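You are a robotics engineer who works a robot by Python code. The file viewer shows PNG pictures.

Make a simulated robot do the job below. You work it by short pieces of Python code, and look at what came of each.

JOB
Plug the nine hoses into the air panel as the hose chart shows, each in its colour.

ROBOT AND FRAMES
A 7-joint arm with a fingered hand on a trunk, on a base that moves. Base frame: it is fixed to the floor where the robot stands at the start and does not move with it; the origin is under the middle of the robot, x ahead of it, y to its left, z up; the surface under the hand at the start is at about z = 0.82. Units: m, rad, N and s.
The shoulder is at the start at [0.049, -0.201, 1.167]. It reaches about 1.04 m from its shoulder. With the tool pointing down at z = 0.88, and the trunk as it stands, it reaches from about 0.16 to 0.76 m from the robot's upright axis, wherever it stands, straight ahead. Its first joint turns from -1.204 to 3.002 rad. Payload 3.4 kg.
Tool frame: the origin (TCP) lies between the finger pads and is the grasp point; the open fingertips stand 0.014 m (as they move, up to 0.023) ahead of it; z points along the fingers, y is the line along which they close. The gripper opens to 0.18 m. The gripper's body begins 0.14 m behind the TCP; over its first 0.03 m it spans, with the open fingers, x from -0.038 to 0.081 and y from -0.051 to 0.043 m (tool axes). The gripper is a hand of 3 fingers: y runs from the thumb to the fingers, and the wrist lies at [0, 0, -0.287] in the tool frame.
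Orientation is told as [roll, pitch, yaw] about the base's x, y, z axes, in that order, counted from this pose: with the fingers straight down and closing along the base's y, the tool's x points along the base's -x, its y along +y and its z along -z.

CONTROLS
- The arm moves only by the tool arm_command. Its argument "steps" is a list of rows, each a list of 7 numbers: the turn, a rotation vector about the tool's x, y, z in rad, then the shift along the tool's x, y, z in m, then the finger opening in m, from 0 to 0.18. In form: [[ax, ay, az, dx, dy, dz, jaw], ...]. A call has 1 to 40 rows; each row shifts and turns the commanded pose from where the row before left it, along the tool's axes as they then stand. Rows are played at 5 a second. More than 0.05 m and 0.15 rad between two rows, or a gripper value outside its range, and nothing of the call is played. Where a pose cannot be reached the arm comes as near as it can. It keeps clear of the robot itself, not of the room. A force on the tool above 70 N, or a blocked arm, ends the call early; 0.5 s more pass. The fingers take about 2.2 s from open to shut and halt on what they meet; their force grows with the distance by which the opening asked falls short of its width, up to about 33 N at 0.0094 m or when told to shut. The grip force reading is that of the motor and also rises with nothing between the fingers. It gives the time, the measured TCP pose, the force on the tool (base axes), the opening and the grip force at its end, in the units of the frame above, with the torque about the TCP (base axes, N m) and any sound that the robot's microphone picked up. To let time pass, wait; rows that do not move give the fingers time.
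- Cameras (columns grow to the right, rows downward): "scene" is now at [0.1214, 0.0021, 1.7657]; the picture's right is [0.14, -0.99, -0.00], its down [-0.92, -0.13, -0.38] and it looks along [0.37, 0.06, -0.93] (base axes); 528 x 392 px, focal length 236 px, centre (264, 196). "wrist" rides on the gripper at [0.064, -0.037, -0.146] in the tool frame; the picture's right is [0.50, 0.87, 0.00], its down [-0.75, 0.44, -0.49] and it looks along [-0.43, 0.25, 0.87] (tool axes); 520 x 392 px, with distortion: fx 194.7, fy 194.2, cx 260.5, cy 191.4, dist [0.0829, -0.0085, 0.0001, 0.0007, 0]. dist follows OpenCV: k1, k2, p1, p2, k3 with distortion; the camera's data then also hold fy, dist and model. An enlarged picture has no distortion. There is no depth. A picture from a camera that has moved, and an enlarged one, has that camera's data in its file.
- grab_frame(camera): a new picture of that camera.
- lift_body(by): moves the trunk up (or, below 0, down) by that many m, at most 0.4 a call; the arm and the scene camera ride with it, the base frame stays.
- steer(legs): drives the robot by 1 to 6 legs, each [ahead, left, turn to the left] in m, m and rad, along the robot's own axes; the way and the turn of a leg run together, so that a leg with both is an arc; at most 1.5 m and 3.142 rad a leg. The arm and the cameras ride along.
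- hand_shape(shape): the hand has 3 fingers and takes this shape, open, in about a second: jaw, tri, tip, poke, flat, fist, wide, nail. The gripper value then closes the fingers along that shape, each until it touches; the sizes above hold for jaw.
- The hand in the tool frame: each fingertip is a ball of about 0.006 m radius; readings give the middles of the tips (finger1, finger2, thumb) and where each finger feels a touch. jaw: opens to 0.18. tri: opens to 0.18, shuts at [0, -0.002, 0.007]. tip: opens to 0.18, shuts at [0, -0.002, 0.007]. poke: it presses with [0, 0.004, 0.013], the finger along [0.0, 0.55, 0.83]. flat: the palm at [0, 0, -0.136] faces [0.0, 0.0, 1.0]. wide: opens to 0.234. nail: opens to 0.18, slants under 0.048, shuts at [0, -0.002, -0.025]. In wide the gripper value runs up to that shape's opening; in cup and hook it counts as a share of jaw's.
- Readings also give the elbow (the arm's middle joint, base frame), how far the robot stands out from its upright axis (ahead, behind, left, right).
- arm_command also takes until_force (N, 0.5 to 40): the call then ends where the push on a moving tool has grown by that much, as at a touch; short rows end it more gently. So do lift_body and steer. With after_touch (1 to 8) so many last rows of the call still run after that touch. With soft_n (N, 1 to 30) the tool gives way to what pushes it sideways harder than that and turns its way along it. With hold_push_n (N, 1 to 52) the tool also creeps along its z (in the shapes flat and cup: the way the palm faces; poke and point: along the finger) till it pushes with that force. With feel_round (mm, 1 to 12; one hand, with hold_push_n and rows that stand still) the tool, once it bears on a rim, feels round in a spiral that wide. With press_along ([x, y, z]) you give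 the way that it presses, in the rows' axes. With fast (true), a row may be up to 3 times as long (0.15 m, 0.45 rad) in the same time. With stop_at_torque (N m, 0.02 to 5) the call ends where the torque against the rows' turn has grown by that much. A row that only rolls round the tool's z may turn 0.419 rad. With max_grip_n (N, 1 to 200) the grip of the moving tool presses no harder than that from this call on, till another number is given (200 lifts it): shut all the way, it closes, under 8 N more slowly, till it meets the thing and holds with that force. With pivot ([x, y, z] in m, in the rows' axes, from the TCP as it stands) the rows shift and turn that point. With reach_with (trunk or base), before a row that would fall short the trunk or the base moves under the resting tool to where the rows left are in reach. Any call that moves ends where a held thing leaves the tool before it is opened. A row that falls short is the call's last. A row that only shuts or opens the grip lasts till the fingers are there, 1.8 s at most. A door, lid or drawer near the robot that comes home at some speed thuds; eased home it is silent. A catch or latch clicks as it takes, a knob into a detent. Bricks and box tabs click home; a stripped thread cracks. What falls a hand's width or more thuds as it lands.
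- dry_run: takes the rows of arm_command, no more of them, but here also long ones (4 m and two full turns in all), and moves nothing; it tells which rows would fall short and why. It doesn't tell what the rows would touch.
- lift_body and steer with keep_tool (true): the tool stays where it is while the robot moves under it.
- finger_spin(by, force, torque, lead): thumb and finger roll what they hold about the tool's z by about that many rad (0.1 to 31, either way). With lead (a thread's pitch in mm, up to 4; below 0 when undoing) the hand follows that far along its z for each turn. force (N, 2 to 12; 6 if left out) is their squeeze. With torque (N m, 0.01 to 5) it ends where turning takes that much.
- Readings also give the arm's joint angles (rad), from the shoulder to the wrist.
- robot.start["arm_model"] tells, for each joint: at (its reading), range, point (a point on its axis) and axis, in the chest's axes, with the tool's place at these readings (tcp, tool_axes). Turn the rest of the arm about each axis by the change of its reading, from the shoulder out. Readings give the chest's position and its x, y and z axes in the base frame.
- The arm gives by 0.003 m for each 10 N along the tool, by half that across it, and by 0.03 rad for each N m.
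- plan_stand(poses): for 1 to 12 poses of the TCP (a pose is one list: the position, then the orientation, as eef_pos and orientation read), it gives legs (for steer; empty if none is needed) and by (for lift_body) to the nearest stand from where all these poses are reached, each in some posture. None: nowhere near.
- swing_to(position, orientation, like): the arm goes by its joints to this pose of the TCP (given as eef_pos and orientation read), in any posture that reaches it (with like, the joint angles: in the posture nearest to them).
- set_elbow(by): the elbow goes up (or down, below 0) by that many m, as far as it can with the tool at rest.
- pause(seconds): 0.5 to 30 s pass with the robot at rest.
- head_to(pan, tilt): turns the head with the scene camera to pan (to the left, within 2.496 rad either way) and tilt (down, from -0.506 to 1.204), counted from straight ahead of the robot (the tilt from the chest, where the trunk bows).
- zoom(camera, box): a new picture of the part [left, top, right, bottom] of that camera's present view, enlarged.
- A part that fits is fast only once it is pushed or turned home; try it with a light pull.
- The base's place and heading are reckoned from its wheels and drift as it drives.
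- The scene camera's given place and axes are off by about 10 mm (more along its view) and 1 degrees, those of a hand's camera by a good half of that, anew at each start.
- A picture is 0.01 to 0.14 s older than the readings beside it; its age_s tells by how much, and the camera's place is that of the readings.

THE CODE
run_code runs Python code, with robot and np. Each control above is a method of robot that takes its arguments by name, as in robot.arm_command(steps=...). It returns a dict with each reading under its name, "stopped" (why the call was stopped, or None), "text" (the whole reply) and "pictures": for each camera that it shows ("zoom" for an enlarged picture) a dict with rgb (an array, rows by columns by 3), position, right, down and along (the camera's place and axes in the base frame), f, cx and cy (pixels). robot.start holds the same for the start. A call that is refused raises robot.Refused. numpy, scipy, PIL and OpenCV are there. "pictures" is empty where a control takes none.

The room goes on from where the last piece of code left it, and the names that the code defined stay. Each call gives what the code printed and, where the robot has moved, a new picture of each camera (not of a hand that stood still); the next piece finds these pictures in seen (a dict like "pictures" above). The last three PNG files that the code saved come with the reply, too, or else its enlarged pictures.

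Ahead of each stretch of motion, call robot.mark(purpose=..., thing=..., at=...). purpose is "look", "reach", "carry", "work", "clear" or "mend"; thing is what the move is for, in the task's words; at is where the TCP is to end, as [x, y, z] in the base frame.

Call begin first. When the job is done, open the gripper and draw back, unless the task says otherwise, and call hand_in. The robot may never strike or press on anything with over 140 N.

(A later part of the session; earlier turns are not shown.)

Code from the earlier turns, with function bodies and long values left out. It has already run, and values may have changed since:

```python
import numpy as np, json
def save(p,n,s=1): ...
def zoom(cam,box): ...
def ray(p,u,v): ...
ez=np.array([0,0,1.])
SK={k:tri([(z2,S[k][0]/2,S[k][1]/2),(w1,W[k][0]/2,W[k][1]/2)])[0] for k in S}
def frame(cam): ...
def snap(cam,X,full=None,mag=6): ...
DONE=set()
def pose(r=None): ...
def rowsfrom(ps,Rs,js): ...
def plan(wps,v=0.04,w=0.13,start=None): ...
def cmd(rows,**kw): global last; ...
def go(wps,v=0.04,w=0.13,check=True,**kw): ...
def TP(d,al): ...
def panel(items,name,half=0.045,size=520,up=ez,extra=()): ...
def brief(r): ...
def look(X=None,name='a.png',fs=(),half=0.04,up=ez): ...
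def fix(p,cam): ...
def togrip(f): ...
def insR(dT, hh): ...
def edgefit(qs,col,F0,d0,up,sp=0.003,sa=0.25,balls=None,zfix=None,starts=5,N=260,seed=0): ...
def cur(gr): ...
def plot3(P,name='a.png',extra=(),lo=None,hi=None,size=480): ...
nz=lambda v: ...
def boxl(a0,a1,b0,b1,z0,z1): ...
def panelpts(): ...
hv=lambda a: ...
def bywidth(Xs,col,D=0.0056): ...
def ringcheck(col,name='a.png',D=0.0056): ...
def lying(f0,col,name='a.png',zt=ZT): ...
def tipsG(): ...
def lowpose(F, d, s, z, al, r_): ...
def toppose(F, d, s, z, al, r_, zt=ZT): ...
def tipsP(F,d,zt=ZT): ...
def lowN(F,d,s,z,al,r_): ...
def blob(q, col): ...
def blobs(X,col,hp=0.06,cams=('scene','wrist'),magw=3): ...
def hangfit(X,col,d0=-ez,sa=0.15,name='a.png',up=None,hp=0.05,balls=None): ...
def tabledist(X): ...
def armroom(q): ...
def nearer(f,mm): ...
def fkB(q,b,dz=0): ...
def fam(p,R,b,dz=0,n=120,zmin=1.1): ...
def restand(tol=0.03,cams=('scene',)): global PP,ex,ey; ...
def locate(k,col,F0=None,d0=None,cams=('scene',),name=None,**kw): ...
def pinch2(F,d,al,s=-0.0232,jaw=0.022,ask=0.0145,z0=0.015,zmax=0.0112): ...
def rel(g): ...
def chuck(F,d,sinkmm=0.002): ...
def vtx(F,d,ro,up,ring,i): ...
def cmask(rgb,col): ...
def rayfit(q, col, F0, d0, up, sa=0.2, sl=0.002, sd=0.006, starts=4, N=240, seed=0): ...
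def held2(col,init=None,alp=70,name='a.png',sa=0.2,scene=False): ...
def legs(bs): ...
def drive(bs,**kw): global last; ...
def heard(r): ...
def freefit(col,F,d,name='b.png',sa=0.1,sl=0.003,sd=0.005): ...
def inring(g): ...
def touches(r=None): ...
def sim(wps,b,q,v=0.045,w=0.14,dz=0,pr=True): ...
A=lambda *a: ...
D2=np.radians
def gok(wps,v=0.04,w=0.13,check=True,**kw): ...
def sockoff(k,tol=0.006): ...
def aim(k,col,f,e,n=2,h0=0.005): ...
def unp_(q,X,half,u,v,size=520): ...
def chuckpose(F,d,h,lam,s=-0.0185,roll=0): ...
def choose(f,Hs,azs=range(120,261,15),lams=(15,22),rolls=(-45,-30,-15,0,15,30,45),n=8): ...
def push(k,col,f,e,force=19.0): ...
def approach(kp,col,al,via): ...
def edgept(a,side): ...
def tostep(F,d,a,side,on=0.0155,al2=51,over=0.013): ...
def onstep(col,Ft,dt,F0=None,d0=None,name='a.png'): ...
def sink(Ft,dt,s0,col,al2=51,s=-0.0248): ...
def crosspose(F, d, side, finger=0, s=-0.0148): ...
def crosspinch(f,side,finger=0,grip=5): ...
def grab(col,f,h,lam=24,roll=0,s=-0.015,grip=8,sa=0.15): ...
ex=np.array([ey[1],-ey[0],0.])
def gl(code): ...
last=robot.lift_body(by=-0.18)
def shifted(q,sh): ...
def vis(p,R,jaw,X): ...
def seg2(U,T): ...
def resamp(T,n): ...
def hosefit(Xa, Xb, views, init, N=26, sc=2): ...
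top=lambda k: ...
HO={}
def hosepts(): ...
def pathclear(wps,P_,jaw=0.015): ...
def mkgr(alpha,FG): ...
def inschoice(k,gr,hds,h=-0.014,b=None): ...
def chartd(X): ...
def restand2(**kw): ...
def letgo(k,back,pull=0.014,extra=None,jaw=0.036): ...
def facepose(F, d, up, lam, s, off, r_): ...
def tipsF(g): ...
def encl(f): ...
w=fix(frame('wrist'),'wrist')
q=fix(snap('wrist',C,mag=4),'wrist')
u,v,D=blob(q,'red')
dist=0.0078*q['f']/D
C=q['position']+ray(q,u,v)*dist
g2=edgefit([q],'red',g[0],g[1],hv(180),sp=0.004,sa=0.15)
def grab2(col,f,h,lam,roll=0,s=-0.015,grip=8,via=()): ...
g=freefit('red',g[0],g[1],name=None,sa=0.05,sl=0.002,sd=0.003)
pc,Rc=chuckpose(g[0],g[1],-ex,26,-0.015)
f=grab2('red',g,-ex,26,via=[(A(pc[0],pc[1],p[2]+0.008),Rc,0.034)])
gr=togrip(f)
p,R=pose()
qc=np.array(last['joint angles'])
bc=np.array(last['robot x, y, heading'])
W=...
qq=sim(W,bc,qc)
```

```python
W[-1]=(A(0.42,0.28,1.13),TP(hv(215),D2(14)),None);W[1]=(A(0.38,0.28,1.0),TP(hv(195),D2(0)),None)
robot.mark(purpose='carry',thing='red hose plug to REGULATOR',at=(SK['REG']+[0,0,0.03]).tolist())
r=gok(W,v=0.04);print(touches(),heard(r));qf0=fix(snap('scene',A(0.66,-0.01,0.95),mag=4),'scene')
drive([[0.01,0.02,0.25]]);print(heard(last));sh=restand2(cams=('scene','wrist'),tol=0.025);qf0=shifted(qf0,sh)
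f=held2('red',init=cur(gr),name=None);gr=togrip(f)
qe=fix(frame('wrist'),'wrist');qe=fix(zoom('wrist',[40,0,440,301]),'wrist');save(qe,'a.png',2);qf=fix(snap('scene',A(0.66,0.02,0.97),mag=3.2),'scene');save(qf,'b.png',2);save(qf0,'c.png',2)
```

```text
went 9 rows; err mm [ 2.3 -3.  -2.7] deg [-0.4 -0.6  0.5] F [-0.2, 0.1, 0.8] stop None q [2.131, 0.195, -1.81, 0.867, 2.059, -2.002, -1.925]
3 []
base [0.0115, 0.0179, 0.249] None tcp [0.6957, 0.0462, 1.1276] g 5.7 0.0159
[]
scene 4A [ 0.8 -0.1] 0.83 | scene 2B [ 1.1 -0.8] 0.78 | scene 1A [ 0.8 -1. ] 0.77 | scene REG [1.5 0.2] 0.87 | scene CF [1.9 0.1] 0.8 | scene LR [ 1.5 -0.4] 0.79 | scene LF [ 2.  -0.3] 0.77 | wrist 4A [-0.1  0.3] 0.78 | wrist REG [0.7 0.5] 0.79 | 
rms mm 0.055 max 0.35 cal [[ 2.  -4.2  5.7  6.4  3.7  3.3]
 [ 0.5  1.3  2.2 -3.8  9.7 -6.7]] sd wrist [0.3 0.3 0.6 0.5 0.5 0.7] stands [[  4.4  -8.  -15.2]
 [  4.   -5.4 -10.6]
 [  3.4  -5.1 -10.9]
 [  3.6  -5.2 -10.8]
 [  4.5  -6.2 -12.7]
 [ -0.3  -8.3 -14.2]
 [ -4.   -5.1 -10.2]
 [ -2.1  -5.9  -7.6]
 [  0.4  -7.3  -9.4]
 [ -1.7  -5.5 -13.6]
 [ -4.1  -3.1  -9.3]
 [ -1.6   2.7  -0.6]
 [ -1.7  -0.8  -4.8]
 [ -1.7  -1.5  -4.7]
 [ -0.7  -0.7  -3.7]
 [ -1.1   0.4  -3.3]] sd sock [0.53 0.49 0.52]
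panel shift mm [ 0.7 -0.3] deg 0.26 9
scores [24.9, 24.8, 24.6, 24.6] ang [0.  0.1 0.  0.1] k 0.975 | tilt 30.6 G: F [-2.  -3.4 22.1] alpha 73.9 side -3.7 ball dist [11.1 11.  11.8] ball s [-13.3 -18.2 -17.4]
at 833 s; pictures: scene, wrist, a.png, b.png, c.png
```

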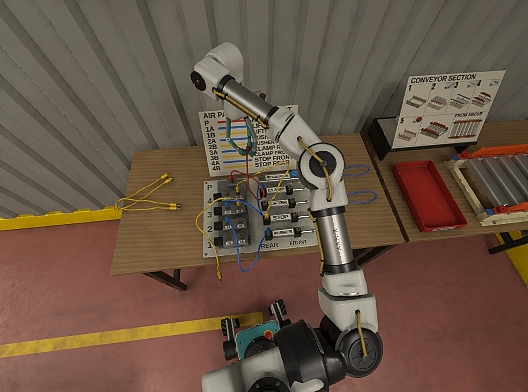

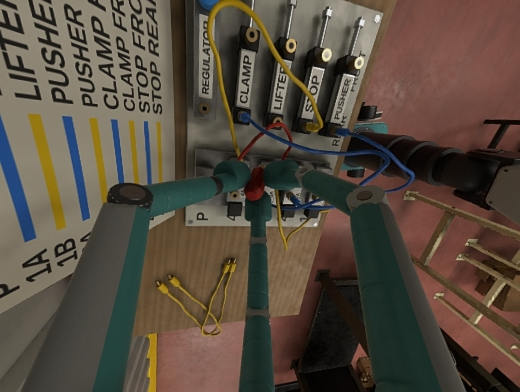

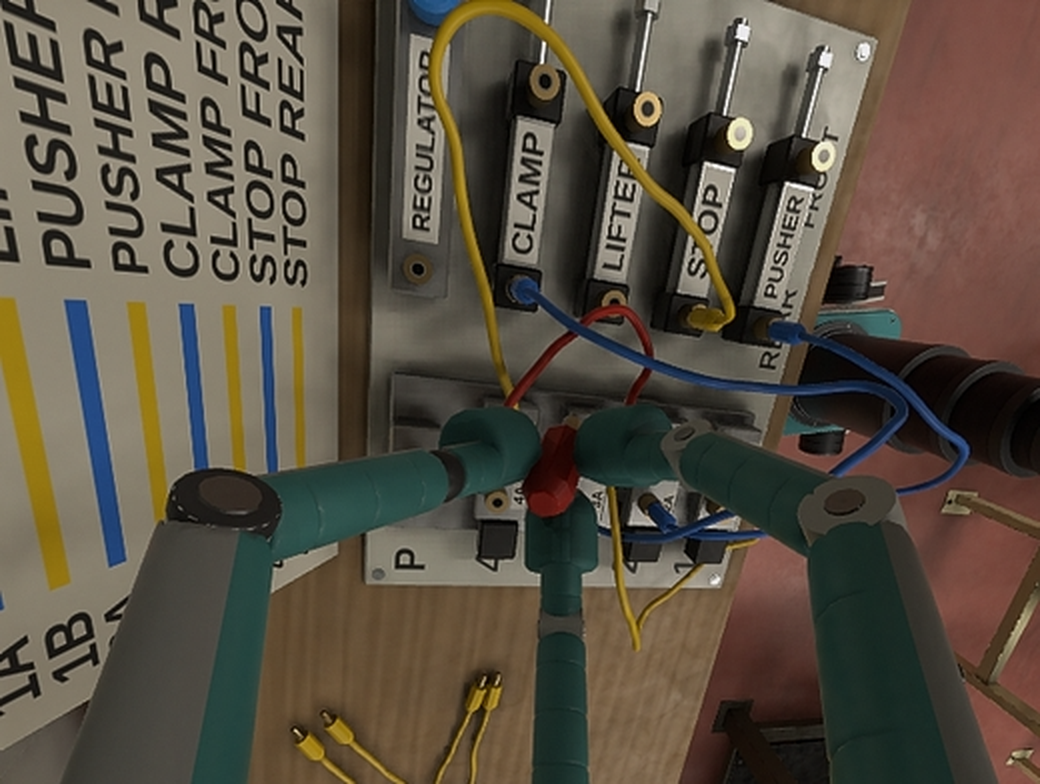

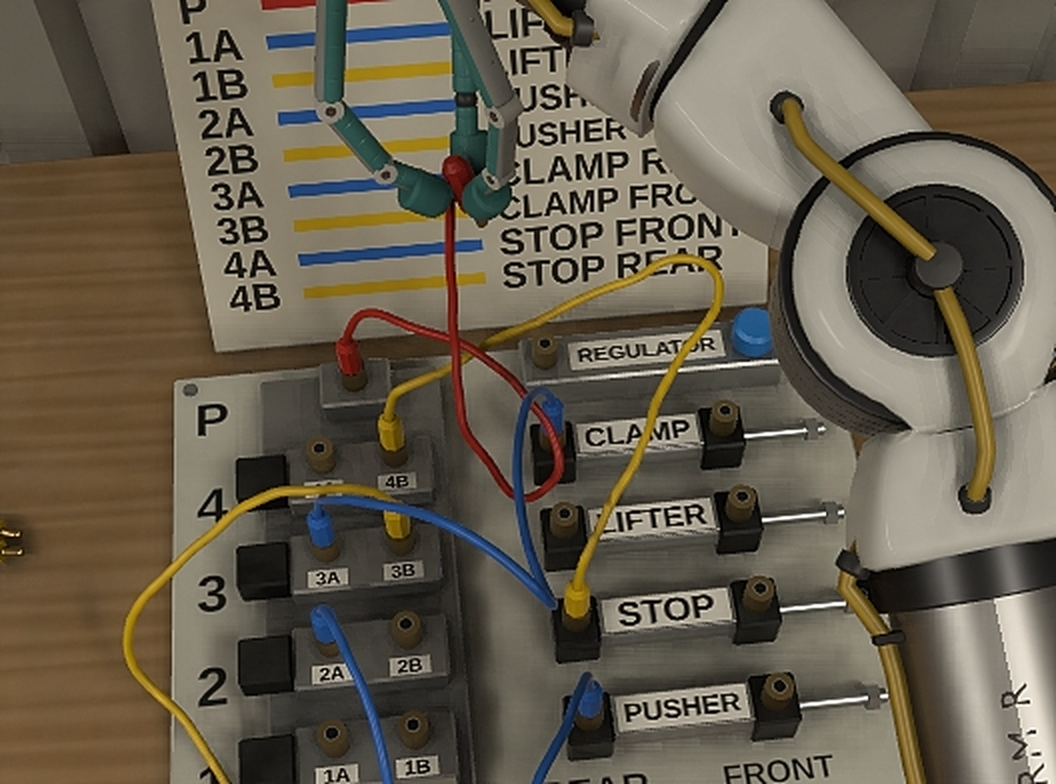

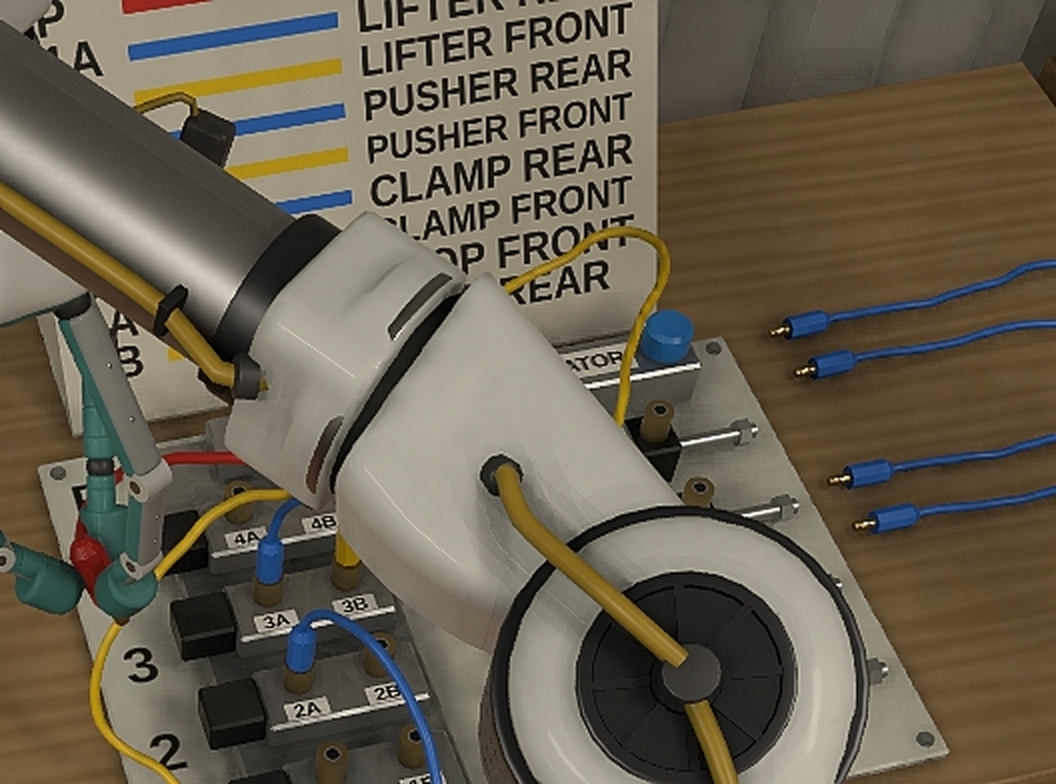

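```python
HO['4B']=hosefit(top('4B'),top('SR'),[(qe,[(520,440),(505,385),(490,310),(475,250),(460,170),(440,110),(437,55),(465,15),(505,5),(550,40),(590,100),(640,175),(690,225),(720,275),(730,310),(718,322)]),
 (qf,[(388,415),(395,392),(440,372),(500,338),(570,305),(640,275),(685,258),(712,268),(716,305),(685,355),(655,410),(635,465),(600,525),(580,565),(577,587)])],list(HO['4B'][2:-2:2]))
HO['3A']=hosefit(top('3A'),top('CR'),[(qe,[(575,520),(600,533),(660,537),(720,517),(780,495),(840,470),(885,435),(902,405),(880,388),(820,388),(740,388),(670,372),(600,340),(550,305),(528,287)]),
 (qf,[(318,510),(325,500),(370,503),(430,518),(490,553),(535,590),(555,606),(540,580),(522,520),(518,460),(525,410),(542,391),(553,400)])],list(HO['3A'][2:-2:2]))
plot3(hosepts(),'a.png',lo=(0.42,-0.22,0.8),hi=(0.82,0.2,1.2),size=520);inschoice('REG',gr,range(165,291,15))
```

```text
rms 1.07 length 0.51
rms 0.73 length 0.507
165 panel [13, 7] chart 61 hoses [-5, 1, -4, -1, 16, 53] [ 2.11  0.62 -2.2   1.75  1.57 -1.1  -0.49]
180 panel [8, 0] chart 67 hoses [2, 10, 1, -5, 14, 52] [ 2.08  0.69 -2.15  1.77  1.57 -1.07 -0.78]
195 panel [11, 4] chart 62 hoses [13, 17, 5, -7, 13, 51] [ 2.03  0.74 -2.08  1.76  1.59 -1.06 -1.1 ]
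210 panel [19, 17] chart 58 hoses [22, 17, 6, -7, 12, 50] [ 1.99  0.78 -2.    1.72  1.65 -1.07 -1.45]
225 panel [19, 17] chart 55 hoses [12, 14, 3, -6, 13, 50] [ 1.93  0.79 -1.92  1.66  1.73 -1.11 -1.8 ]
240 panel [19, 16] chart 53 hoses [3, 7, -1, -2, 13, 50] [ 1.89  0.78 -1.85  1.57  1.8  -1.17 -2.14]
255 panel [19, 16] chart 53 hoses [-5, -1, -9, 2, 15, 51] [ 1.84  0.75 -1.79  1.47  1.87 -1.25 -2.48]
270 panel [19, 16] chart 55 hoses [-10, -6, 0, 6, 18, 52] [ 1.81  0.7  -1.73  1.35  1.92 -1.35 -2.8 ]
285 panel [19, 16] chart 59 hoses [-6, -10, -3, 2, 22, 54] None
at 833 s; pictures: a.png
```

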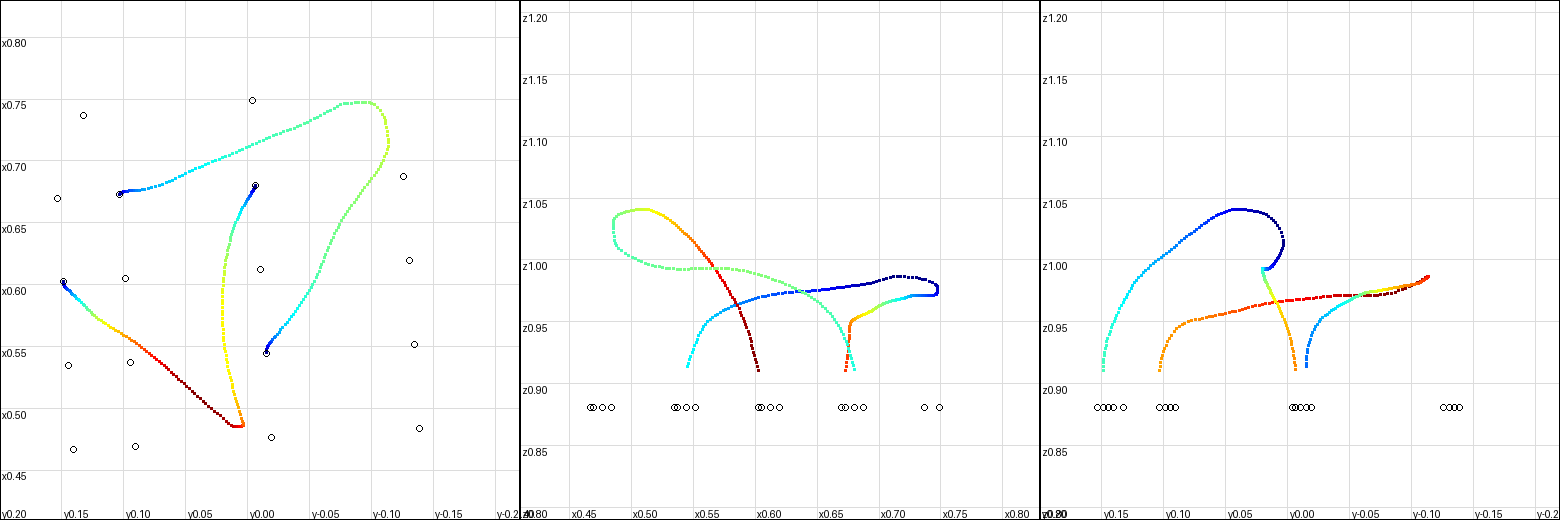

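```python
k='REG';Ri=insR(gr[1],hv(250+180));Ti=SK[k]+[0,0,0.016]-Ri@(gr[0]+0.0145*gr[1])
W=[(Ti+[0.006,0.008,0.085],Ri,None)];print(pathclear(W,hosepts()))
r=gok(W,v=0.03);brief(r);f=held2('red',init=cur(gr),name='c.png');gr=togrip(f)
save(frame('wrist'),'a.png',2);save(snap('scene',A(0.69,0.04,0.95),mag=4),'b.png',2)
```

```text
[132, 124, 115, 106, 96, 85, 75, 66, 56, 47, 39, 32]
went 6 rows; err mm [ 0.5  0.8 -0.8] deg [0.3 0.3 0. ] F [-0.7, 0.8, 0.3] stop None q [1.988, 0.703, -1.705, 1.415, 1.922, -1.426, -2.351]
  p [0.7542, 0.0022, 1.0181] F [-0.7, 0.8, 0.3] T [-0.02, -0.03, -0.01] w 0.0149 g 5.2
  tipsG [[0.5, -10.2, 6.4], [9.9, 4.0, 6.0], [-11.2, 6.6, 7.0]]
  touchG [[-0.2, -7.0, 7.7], [4.8, 4.1, 6.4], [-8.9, 5.5, 5.1]]
scores [27.4, 27.4, 27.3, 7.4] ang [0.  0.  0.1 0.6] k 0.979 | tilt 3.4 G: F [-3.1 -2.8 22. ] alpha 74.3 side 0.2 ball dist [12.  13.2  9.4] ball s [-13.  -17.2 -17. ]
at 835 s; pictures: scene, wrist, c.png, a.png, b.png
```

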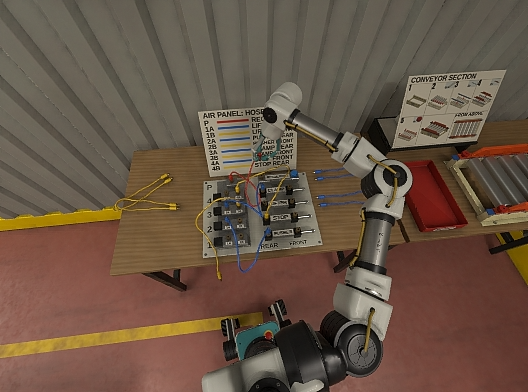

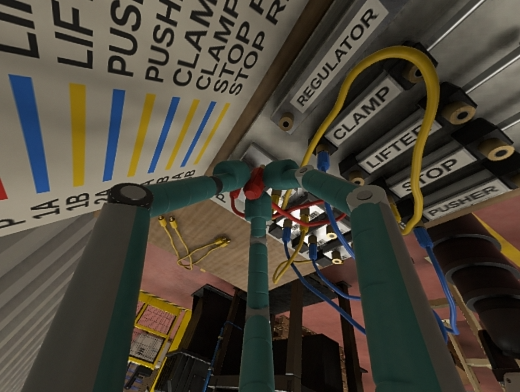

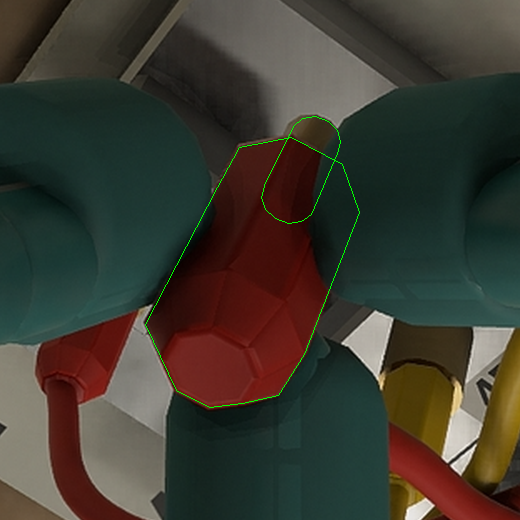

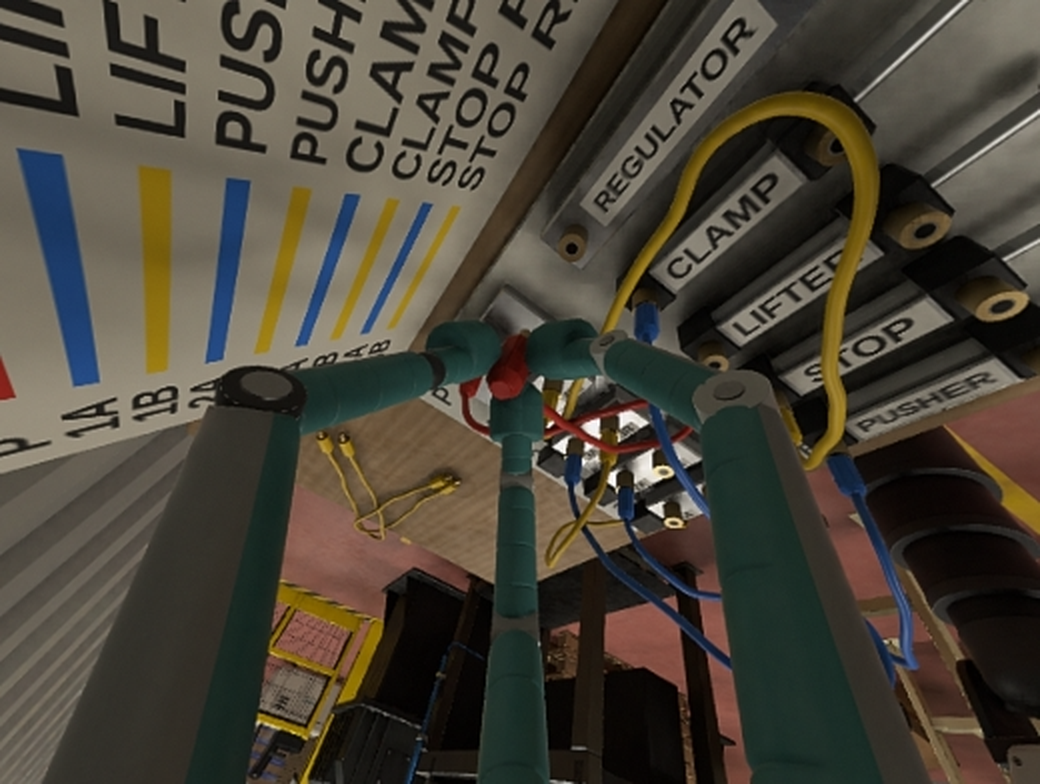

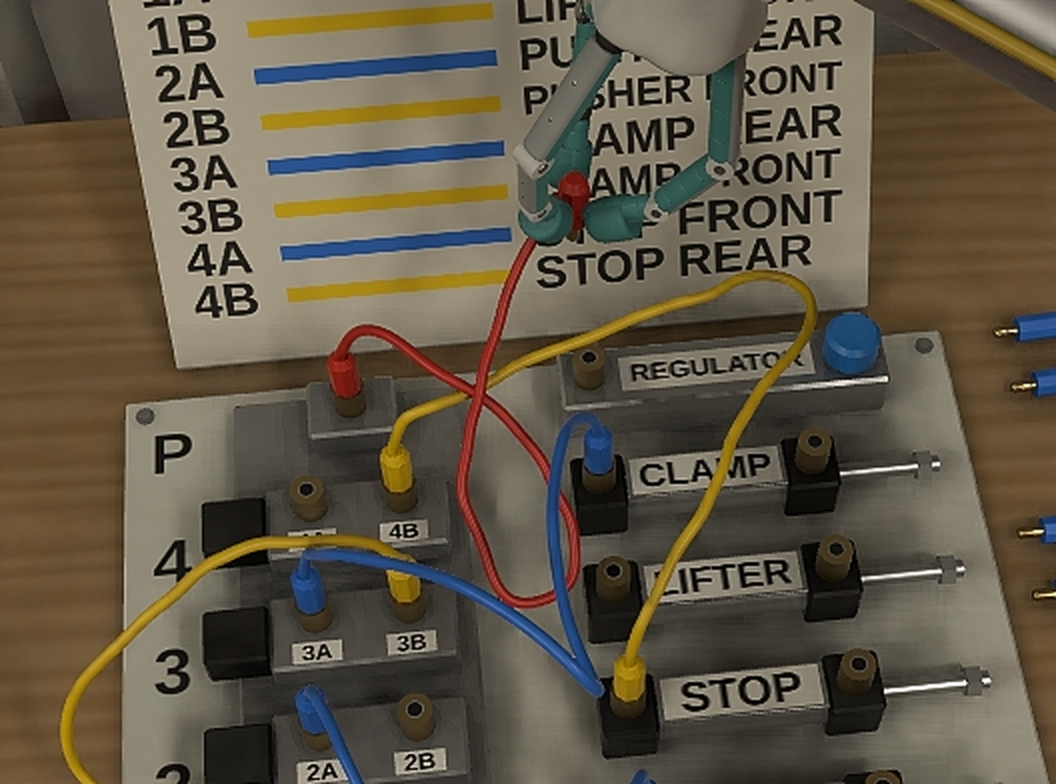

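```python
Ri=insR(gr[1],hv(250+180));Ti=SK[k]+[0,0,0.016]-Ri@(gr[0]+0.0145*gr[1])
W=[(Ti+[0.008,0.004,0.035],Ri,None),(Ti,Ri,None,0.015)];print(pathclear(W,hosepts()))
r=gok(W,v=0.02,until_force=5);brief(r);f=held2('red',init=cur(gr));e=sockoff(k,0.012);look(SK[k],name='c.png',fs=[f],half=0.05)
```

```text
[21, 13, 7, -2, -10, 0]
went 5 rows; err mm [-0.9  0.6  0.9] deg [-0.5 -0.3 -0.1] F [0.2, -0.3, 0.1] stop None q [1.925, 0.782, -1.798, 1.599, 1.799, -1.25, -2.286]
  p [0.7441, -0.0055, 0.9345] F [0.2, -0.3, 0.1] T [0.0, 0.0, 0.01] w 0.015 g 5.7
  tipsG [[0.5, -10.2, 6.4], [8.8, 5.3, 6.3], [-11.2, 6.6, 7.0]]
  touchG [[-0.2, -7.5, 7.2], [4.9, 4.0, 6.6], [-8.5, 4.8, 5.9]]
scores [27.1, 27.1, 27.0, 26.4] ang [0.  0.2 0.  0.4] k 0.978 | tilt 0.5 G: F [-1.7 -3.7 20.5] alpha 74.4 side -0.1 ball dist [10.3 11.6 11.4] ball s [-11.9 -16.2 -15.8]

socket offset mm [-0.6  0.3  0. ] ['REG', '4A', 'LF'] [1 1 1]
at 839 s; pictures: scene, wrist, a.png, c.png
```

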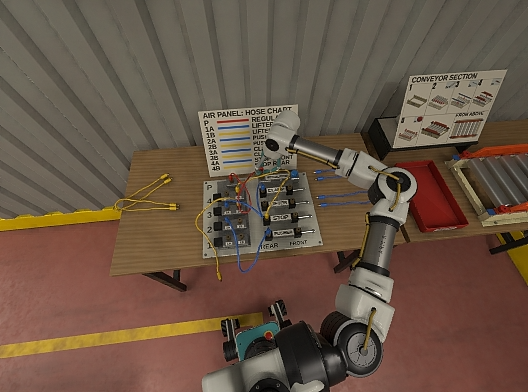

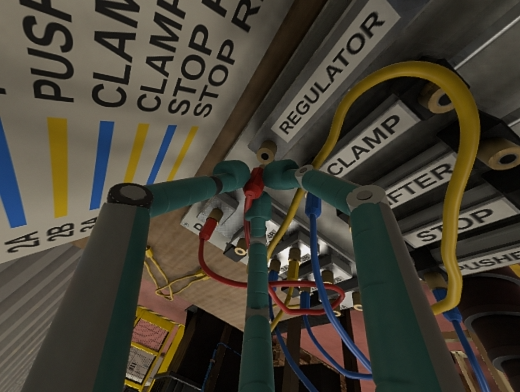

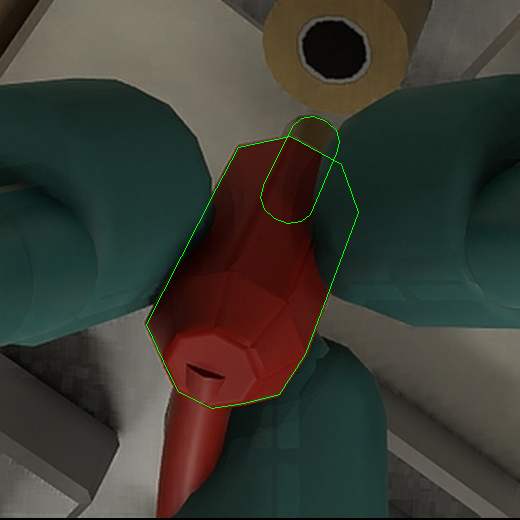

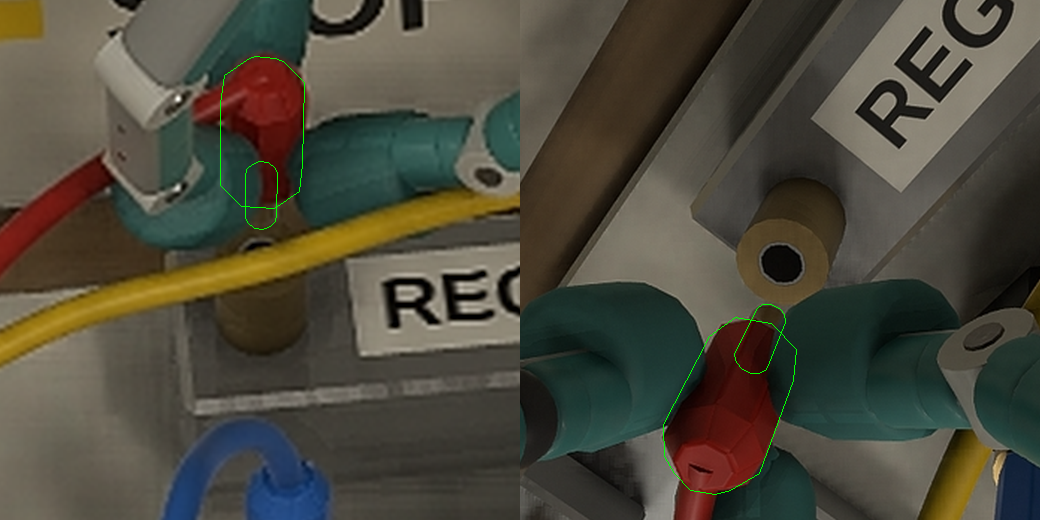

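```python
f,off,e=aim(k,'red',f,e,n=2)
```

```text
went 2 rows; err mm [-0.5  0.2 -0.5] deg [ 0.  -0.3 -0.1] F [0.2, 0.0, 0.2] stop None q [1.902, 0.773, -1.801, 1.588, 1.785, -1.239, -2.29]
scores [26.9, 26.7, 26.7, 26.7] ang [0.  0.2 0.2 0.1] k 0.976 | tilt 0.8 G: F [-2.4 -3.5 22.8] alpha 73.8 side -0.7 ball dist [11.4 11.6 10.5] ball s [-14.  -18.5 -17.9]

no sockets seen
tip off mm [-0.3  0.8  2.7] [[0.0005, -0.0102], [0.0088, 0.0053], [-0.0112, 0.0066]]
went 7 rows; err mm [0.9 0.4 2.4] deg [ 0.1  0.2 -0. ] F [-0.9, -0.3, 2.7] stop None q [1.881, 0.782, -1.798, 1.588, 1.778, -1.22, -2.299]
  p [0.7471, -0.0057, 0.912] F [-0.9, -0.3, 2.7] T [0.01, 0.0, -0.02] w 0.0155 g 7.9
  tipsG [[0.5, -10.2, 6.4], [9.1, 4.3, 6.6], [-11.2, 6.6, 7.0]]
  touchG [[0.2, -7.3, 7.1], [5.2, 4.2, 5.8], [-8.8, 5.3, 6.0]]
scores [20.7, 20.7, 20.3, 20.1] ang [0.  0.  0.2 0.2] k 0.979 | tilt 2.1 G: F [-2.1 -3.9 21.2] alpha 74.9 side 1.4 ball dist [10.4 12.3 10.8] ball s [-12.6 -16.  -16.7]
tip off mm [ 0.2  0.1 -4.8]
at 842 s; pictures: scene, wrist, b.png, a.png
```

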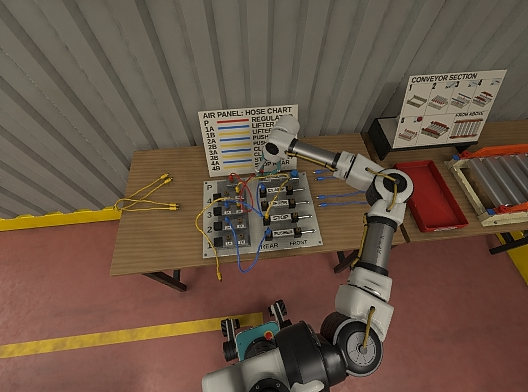

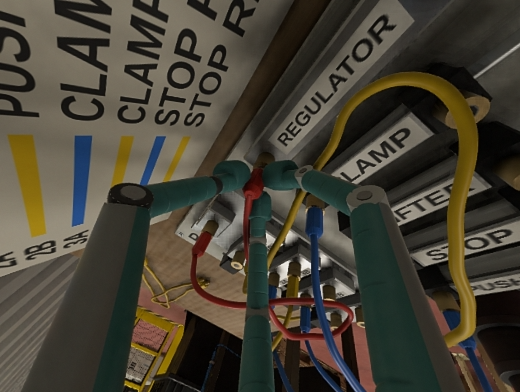

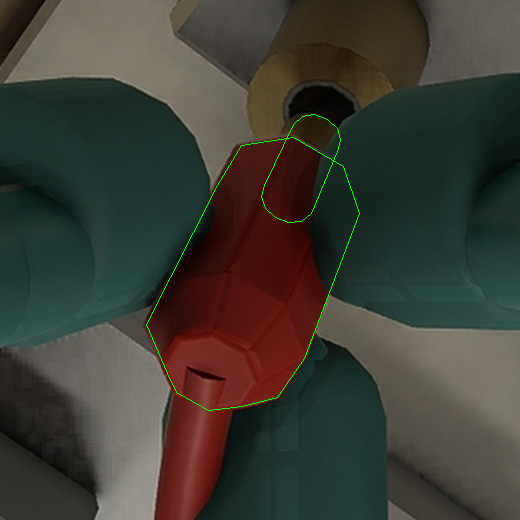

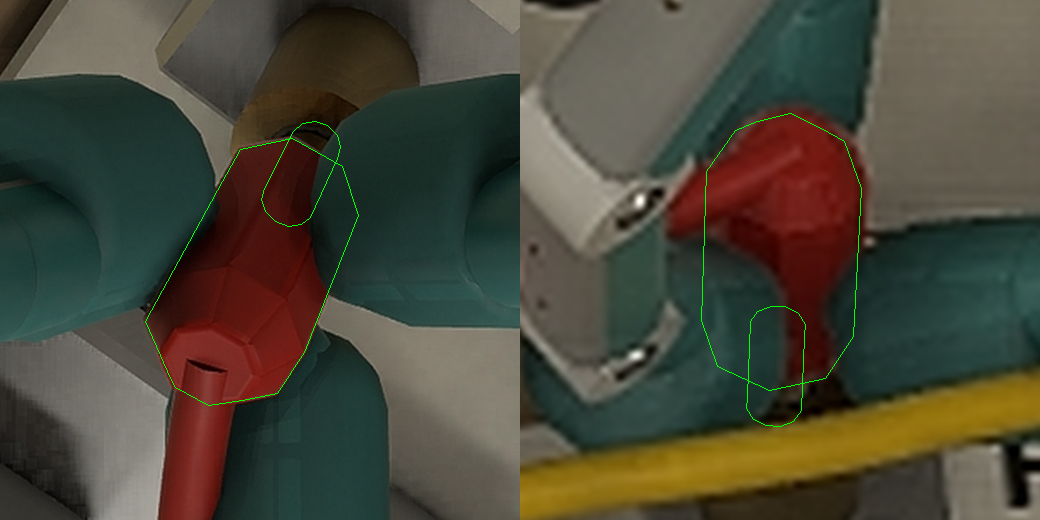

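```python
robot.mark(purpose='work',thing='red hose plug into REGULATOR',at=(pose()[0]-[0,0,0.012]).tolist())
ok=push(k,'red',f,e);print(ok);look(SK[k]+[0,0,0.01],half=0.035);save(snap('scene',A(0.69,0.02,0.95),mag=4),'b.png',2)
```

```text
went 11 rows; err mm [-0.9 -1.1  7.1] deg [-0.1  0.4 -0. ] F [-2.9, -1.0, 15.1] stop None q [1.88, 0.782, -1.824, 1.592, 1.773, -1.185, -2.3]
  p [0.7457, -0.0064, 0.8987] F [-2.9, -1.0, 15.1] T [0.01, -0.02, 0.04] w 0.0154 g 8.6
  tipsG [[1.5, -9.0, 5.0], [8.8, 5.1, 5.6], [-11.2, 6.6, 7.0]]
  touchG [[0.1, -6.3, 6.6], [4.3, 3.8, 6.6], [-8.1, 5.5, 5.4]]
  > heard: snap
went down mm 13.3 of 9.4
True
at 845 s; pictures: scene, wrist, a.png, b.png
```

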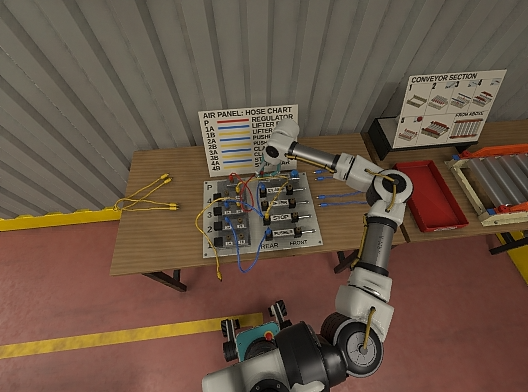

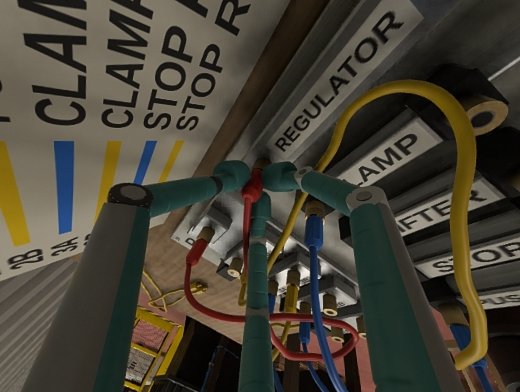

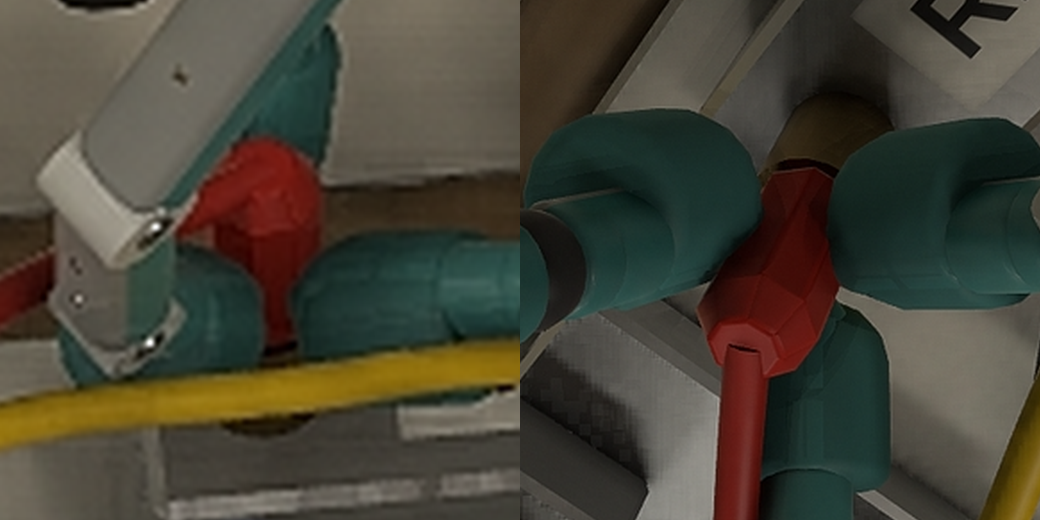

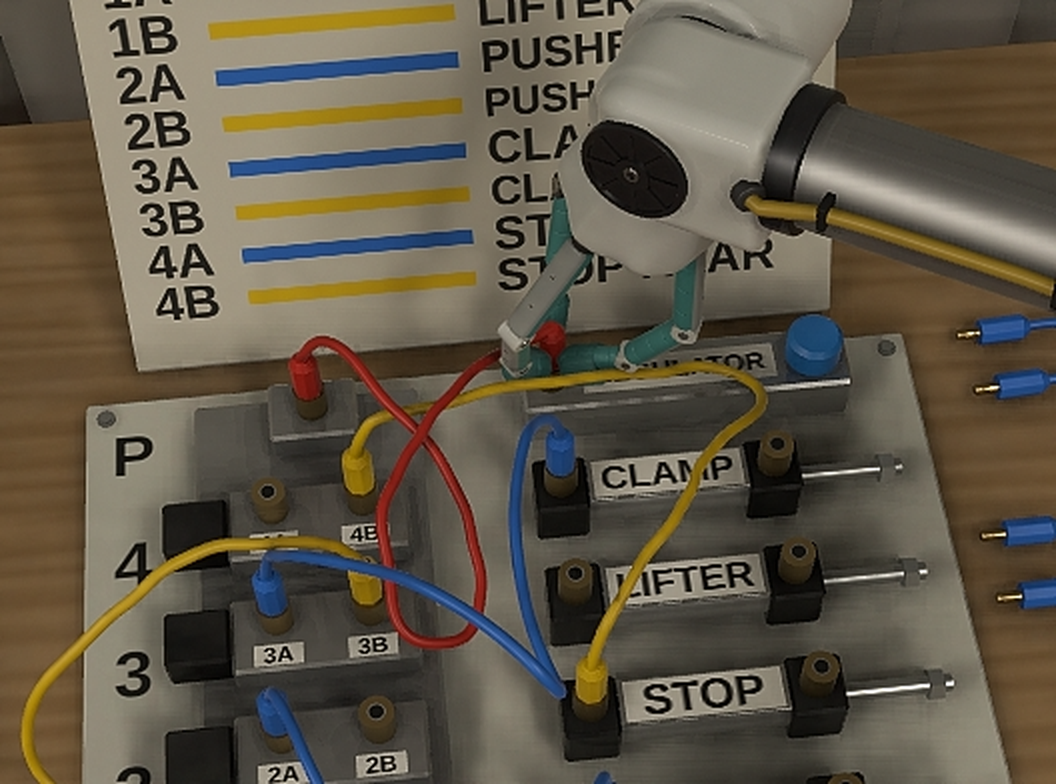

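```python
def letgo(k,back,pull=0.014,extra=None,jaw=0.034,uf=4.0):
    p,R=pose()
    r=cmd(rowsfrom([p,p+[0,0,pull/2],p+[0,0,pull],p+[0,0,pull],p+[0,0,pull]],[R]*5,[0]*5));print('pull: F',r['contact_force'],'rose mm',round((pose()[0]-p)[2]*1000,1),[l for l in r['text'].split('\n') if 'mean' in l or 'heard' in l])
    p,R=pose();robot.mark(purpose='clear',thing='plug in '+k,at=(p+back+[0,0,0.06]).tolist())
    r=cmd([[0,0,0,0,0,0,jaw]]);DONE.add(k)
    r=go([(p+0.35*back+[0,0,0.024],R,jaw),(p+back+[0,0,0.06],R,jaw)]+(extra or []),v=0.025,until_force=uf);print('heard',heard(r));return r
p,R=pose();r=letgo(k,A(-0.004,-0.012,0),extra=[(p+[-0.004,-0.018,0.15],R,None)]);PP=panelpts()
qe=fix(zoom('wrist',[140,20,520,306]),'wrist');save(qe,'a.png',2);qf=fix(snap('scene',A(0.66,0.02,0.97),mag=3.2),'scene');save(qf,'b.png',2)
```

```text
pull: F [-1.1, 1.9, -2.1] rose mm 1.5 ['mean force: [-0.87, 1.95, 0.02]']
went 6 rows; err mm [ 0.5 -0.5 -0.9] deg [-0.1 -0.1 -0. ] F [0.2, 0.6, 0.5] stop None q [2.033, 0.787, -1.691, 1.522, 1.89, -1.447, -2.328]
heard []
at 853 s; pictures: scene, wrist, a.png, b.png
```

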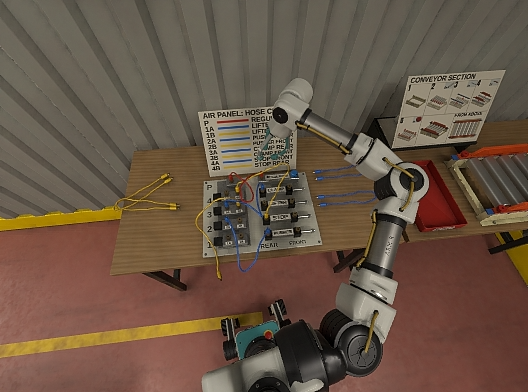

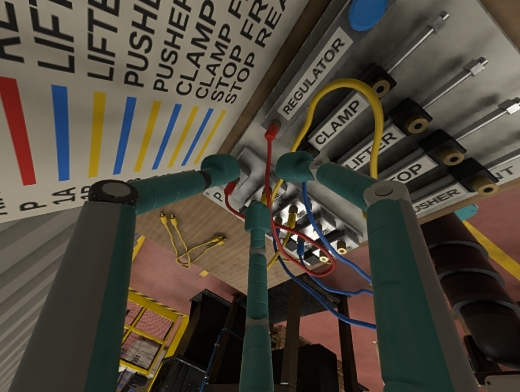

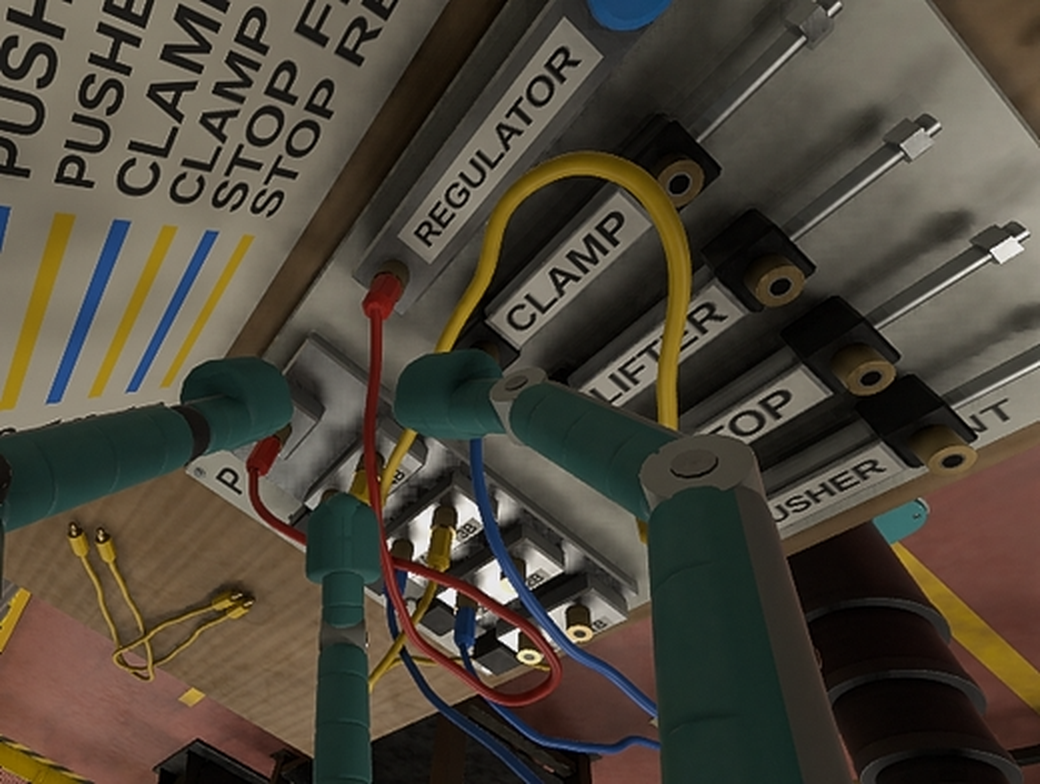

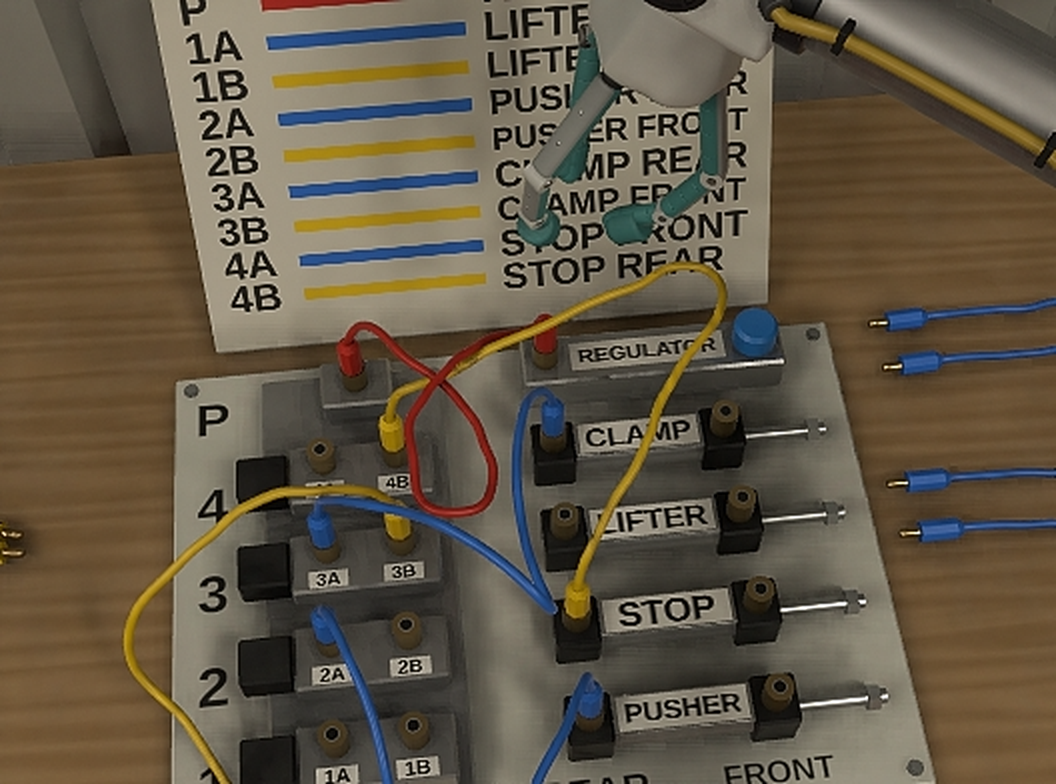

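```python
HO['P']=hosefit(top('P'),top('REG'),[(qe,[(258,468),(255,495),(272,522),(305,545),(395,563),(450,582),(510,610),(548,650),(552,682),(525,700),(480,690),(425,650),(395,600),(380,520),(372,430),(375,360),(376,312)]),
 (qf,[(349,342),(355,328),(372,326),(400,345),(435,378),(470,420),(492,470),(485,502),(455,513),(425,500),(414,460),(412,420),(435,380),(470,348),(505,333),(545,320)])],[A(0.72,0.11,0.95),A(0.66,0.06,0.98),A(0.60,0.04,0.99),A(0.60,0.08,0.99),A(0.67,0.08,0.98),A(0.73,0.04,0.94)])
qY0=fix(snap('scene',A(0.36,0.19,0.77)),'scene');save(qY0,'a.png',2)
robot.mark(purpose='mend',thing='yellow hose plug, hanging, back to CLAMP FRONT',at=[0.35,0.19,0.75])
r=gok([(A(0.69,0.02,1.13),TP(hv(235),D2(10)),0.04)],v=0.04)
drive([[-0.26,0.2,0.1]]);sh=restand2(tol=0.025);qY0=shifted(qY0,sh)
qY1=fix(snap('scene',A(0.36,0.19,0.77)),'scene');save(qY1,'b.png',2)
plot3(hosepts(),'c.png',lo=(0.42,-0.22,0.8),hi=(0.82,0.2,1.2),size=520)
```

```text
rms 0.6 length 0.509
went 5 rows; err mm [-0.6 -1.3  1.1] deg [-0.1  0.2  0.1] F [-0.1, 0.4, 0.0] stop None q [2.173, 0.361, -1.787, 1.154, 2.019, -1.909, -2.021]
base [-0.2695, 0.2029, 0.103] None tcp [0.4076, 0.1041, 1.1324] g 0.1 0.038
scene 2B [-0.2 -0.5] 0.78 | scene 1A [-0.2 -0.4] 0.8 | scene LF [-0.4 -0.4] 0.78 | 
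rms mm 0.055 max 0.35 cal [[ 2.  -4.2  5.7  6.4  3.6  3.3]
 [ 0.5  1.3  2.2 -3.8  9.7 -6.7]] sd wrist [0.3 0.3 0.6 0.5 0.5 0.7] stands [[  4.7  -7.4 -13.7]
 [  4.3  -4.8  -9.2]
 [  3.7  -4.5  -9.4]
 [  3.9  -4.5  -9.4]
 [  4.8  -5.6 -11.2]
 [ -0.   -7.7 -12.7]
 [ -3.7  -4.4  -8.8]
 [ -1.8  -5.2  -6.1]
 [  0.7  -6.7  -8. ]
 [ -1.5  -4.9 -12.2]
 [ -3.8  -2.4  -7.8]
 [ -1.4   3.4   0.9]
 [ -1.4  -0.2  -3.4]
 [ -1.4  -0.9  -3.3]
 [ -0.4  -0.1  -2.2]
 [ -0.8   1.   -1.8]
 [  0.3   0.7   1.6]] sd sock [0.98 0.83 0.52]
panel shift mm [-0.2 -0.7] deg -0.08 3
at 858 s; pictures: scene, wrist, a.png, b.png, c.png
```

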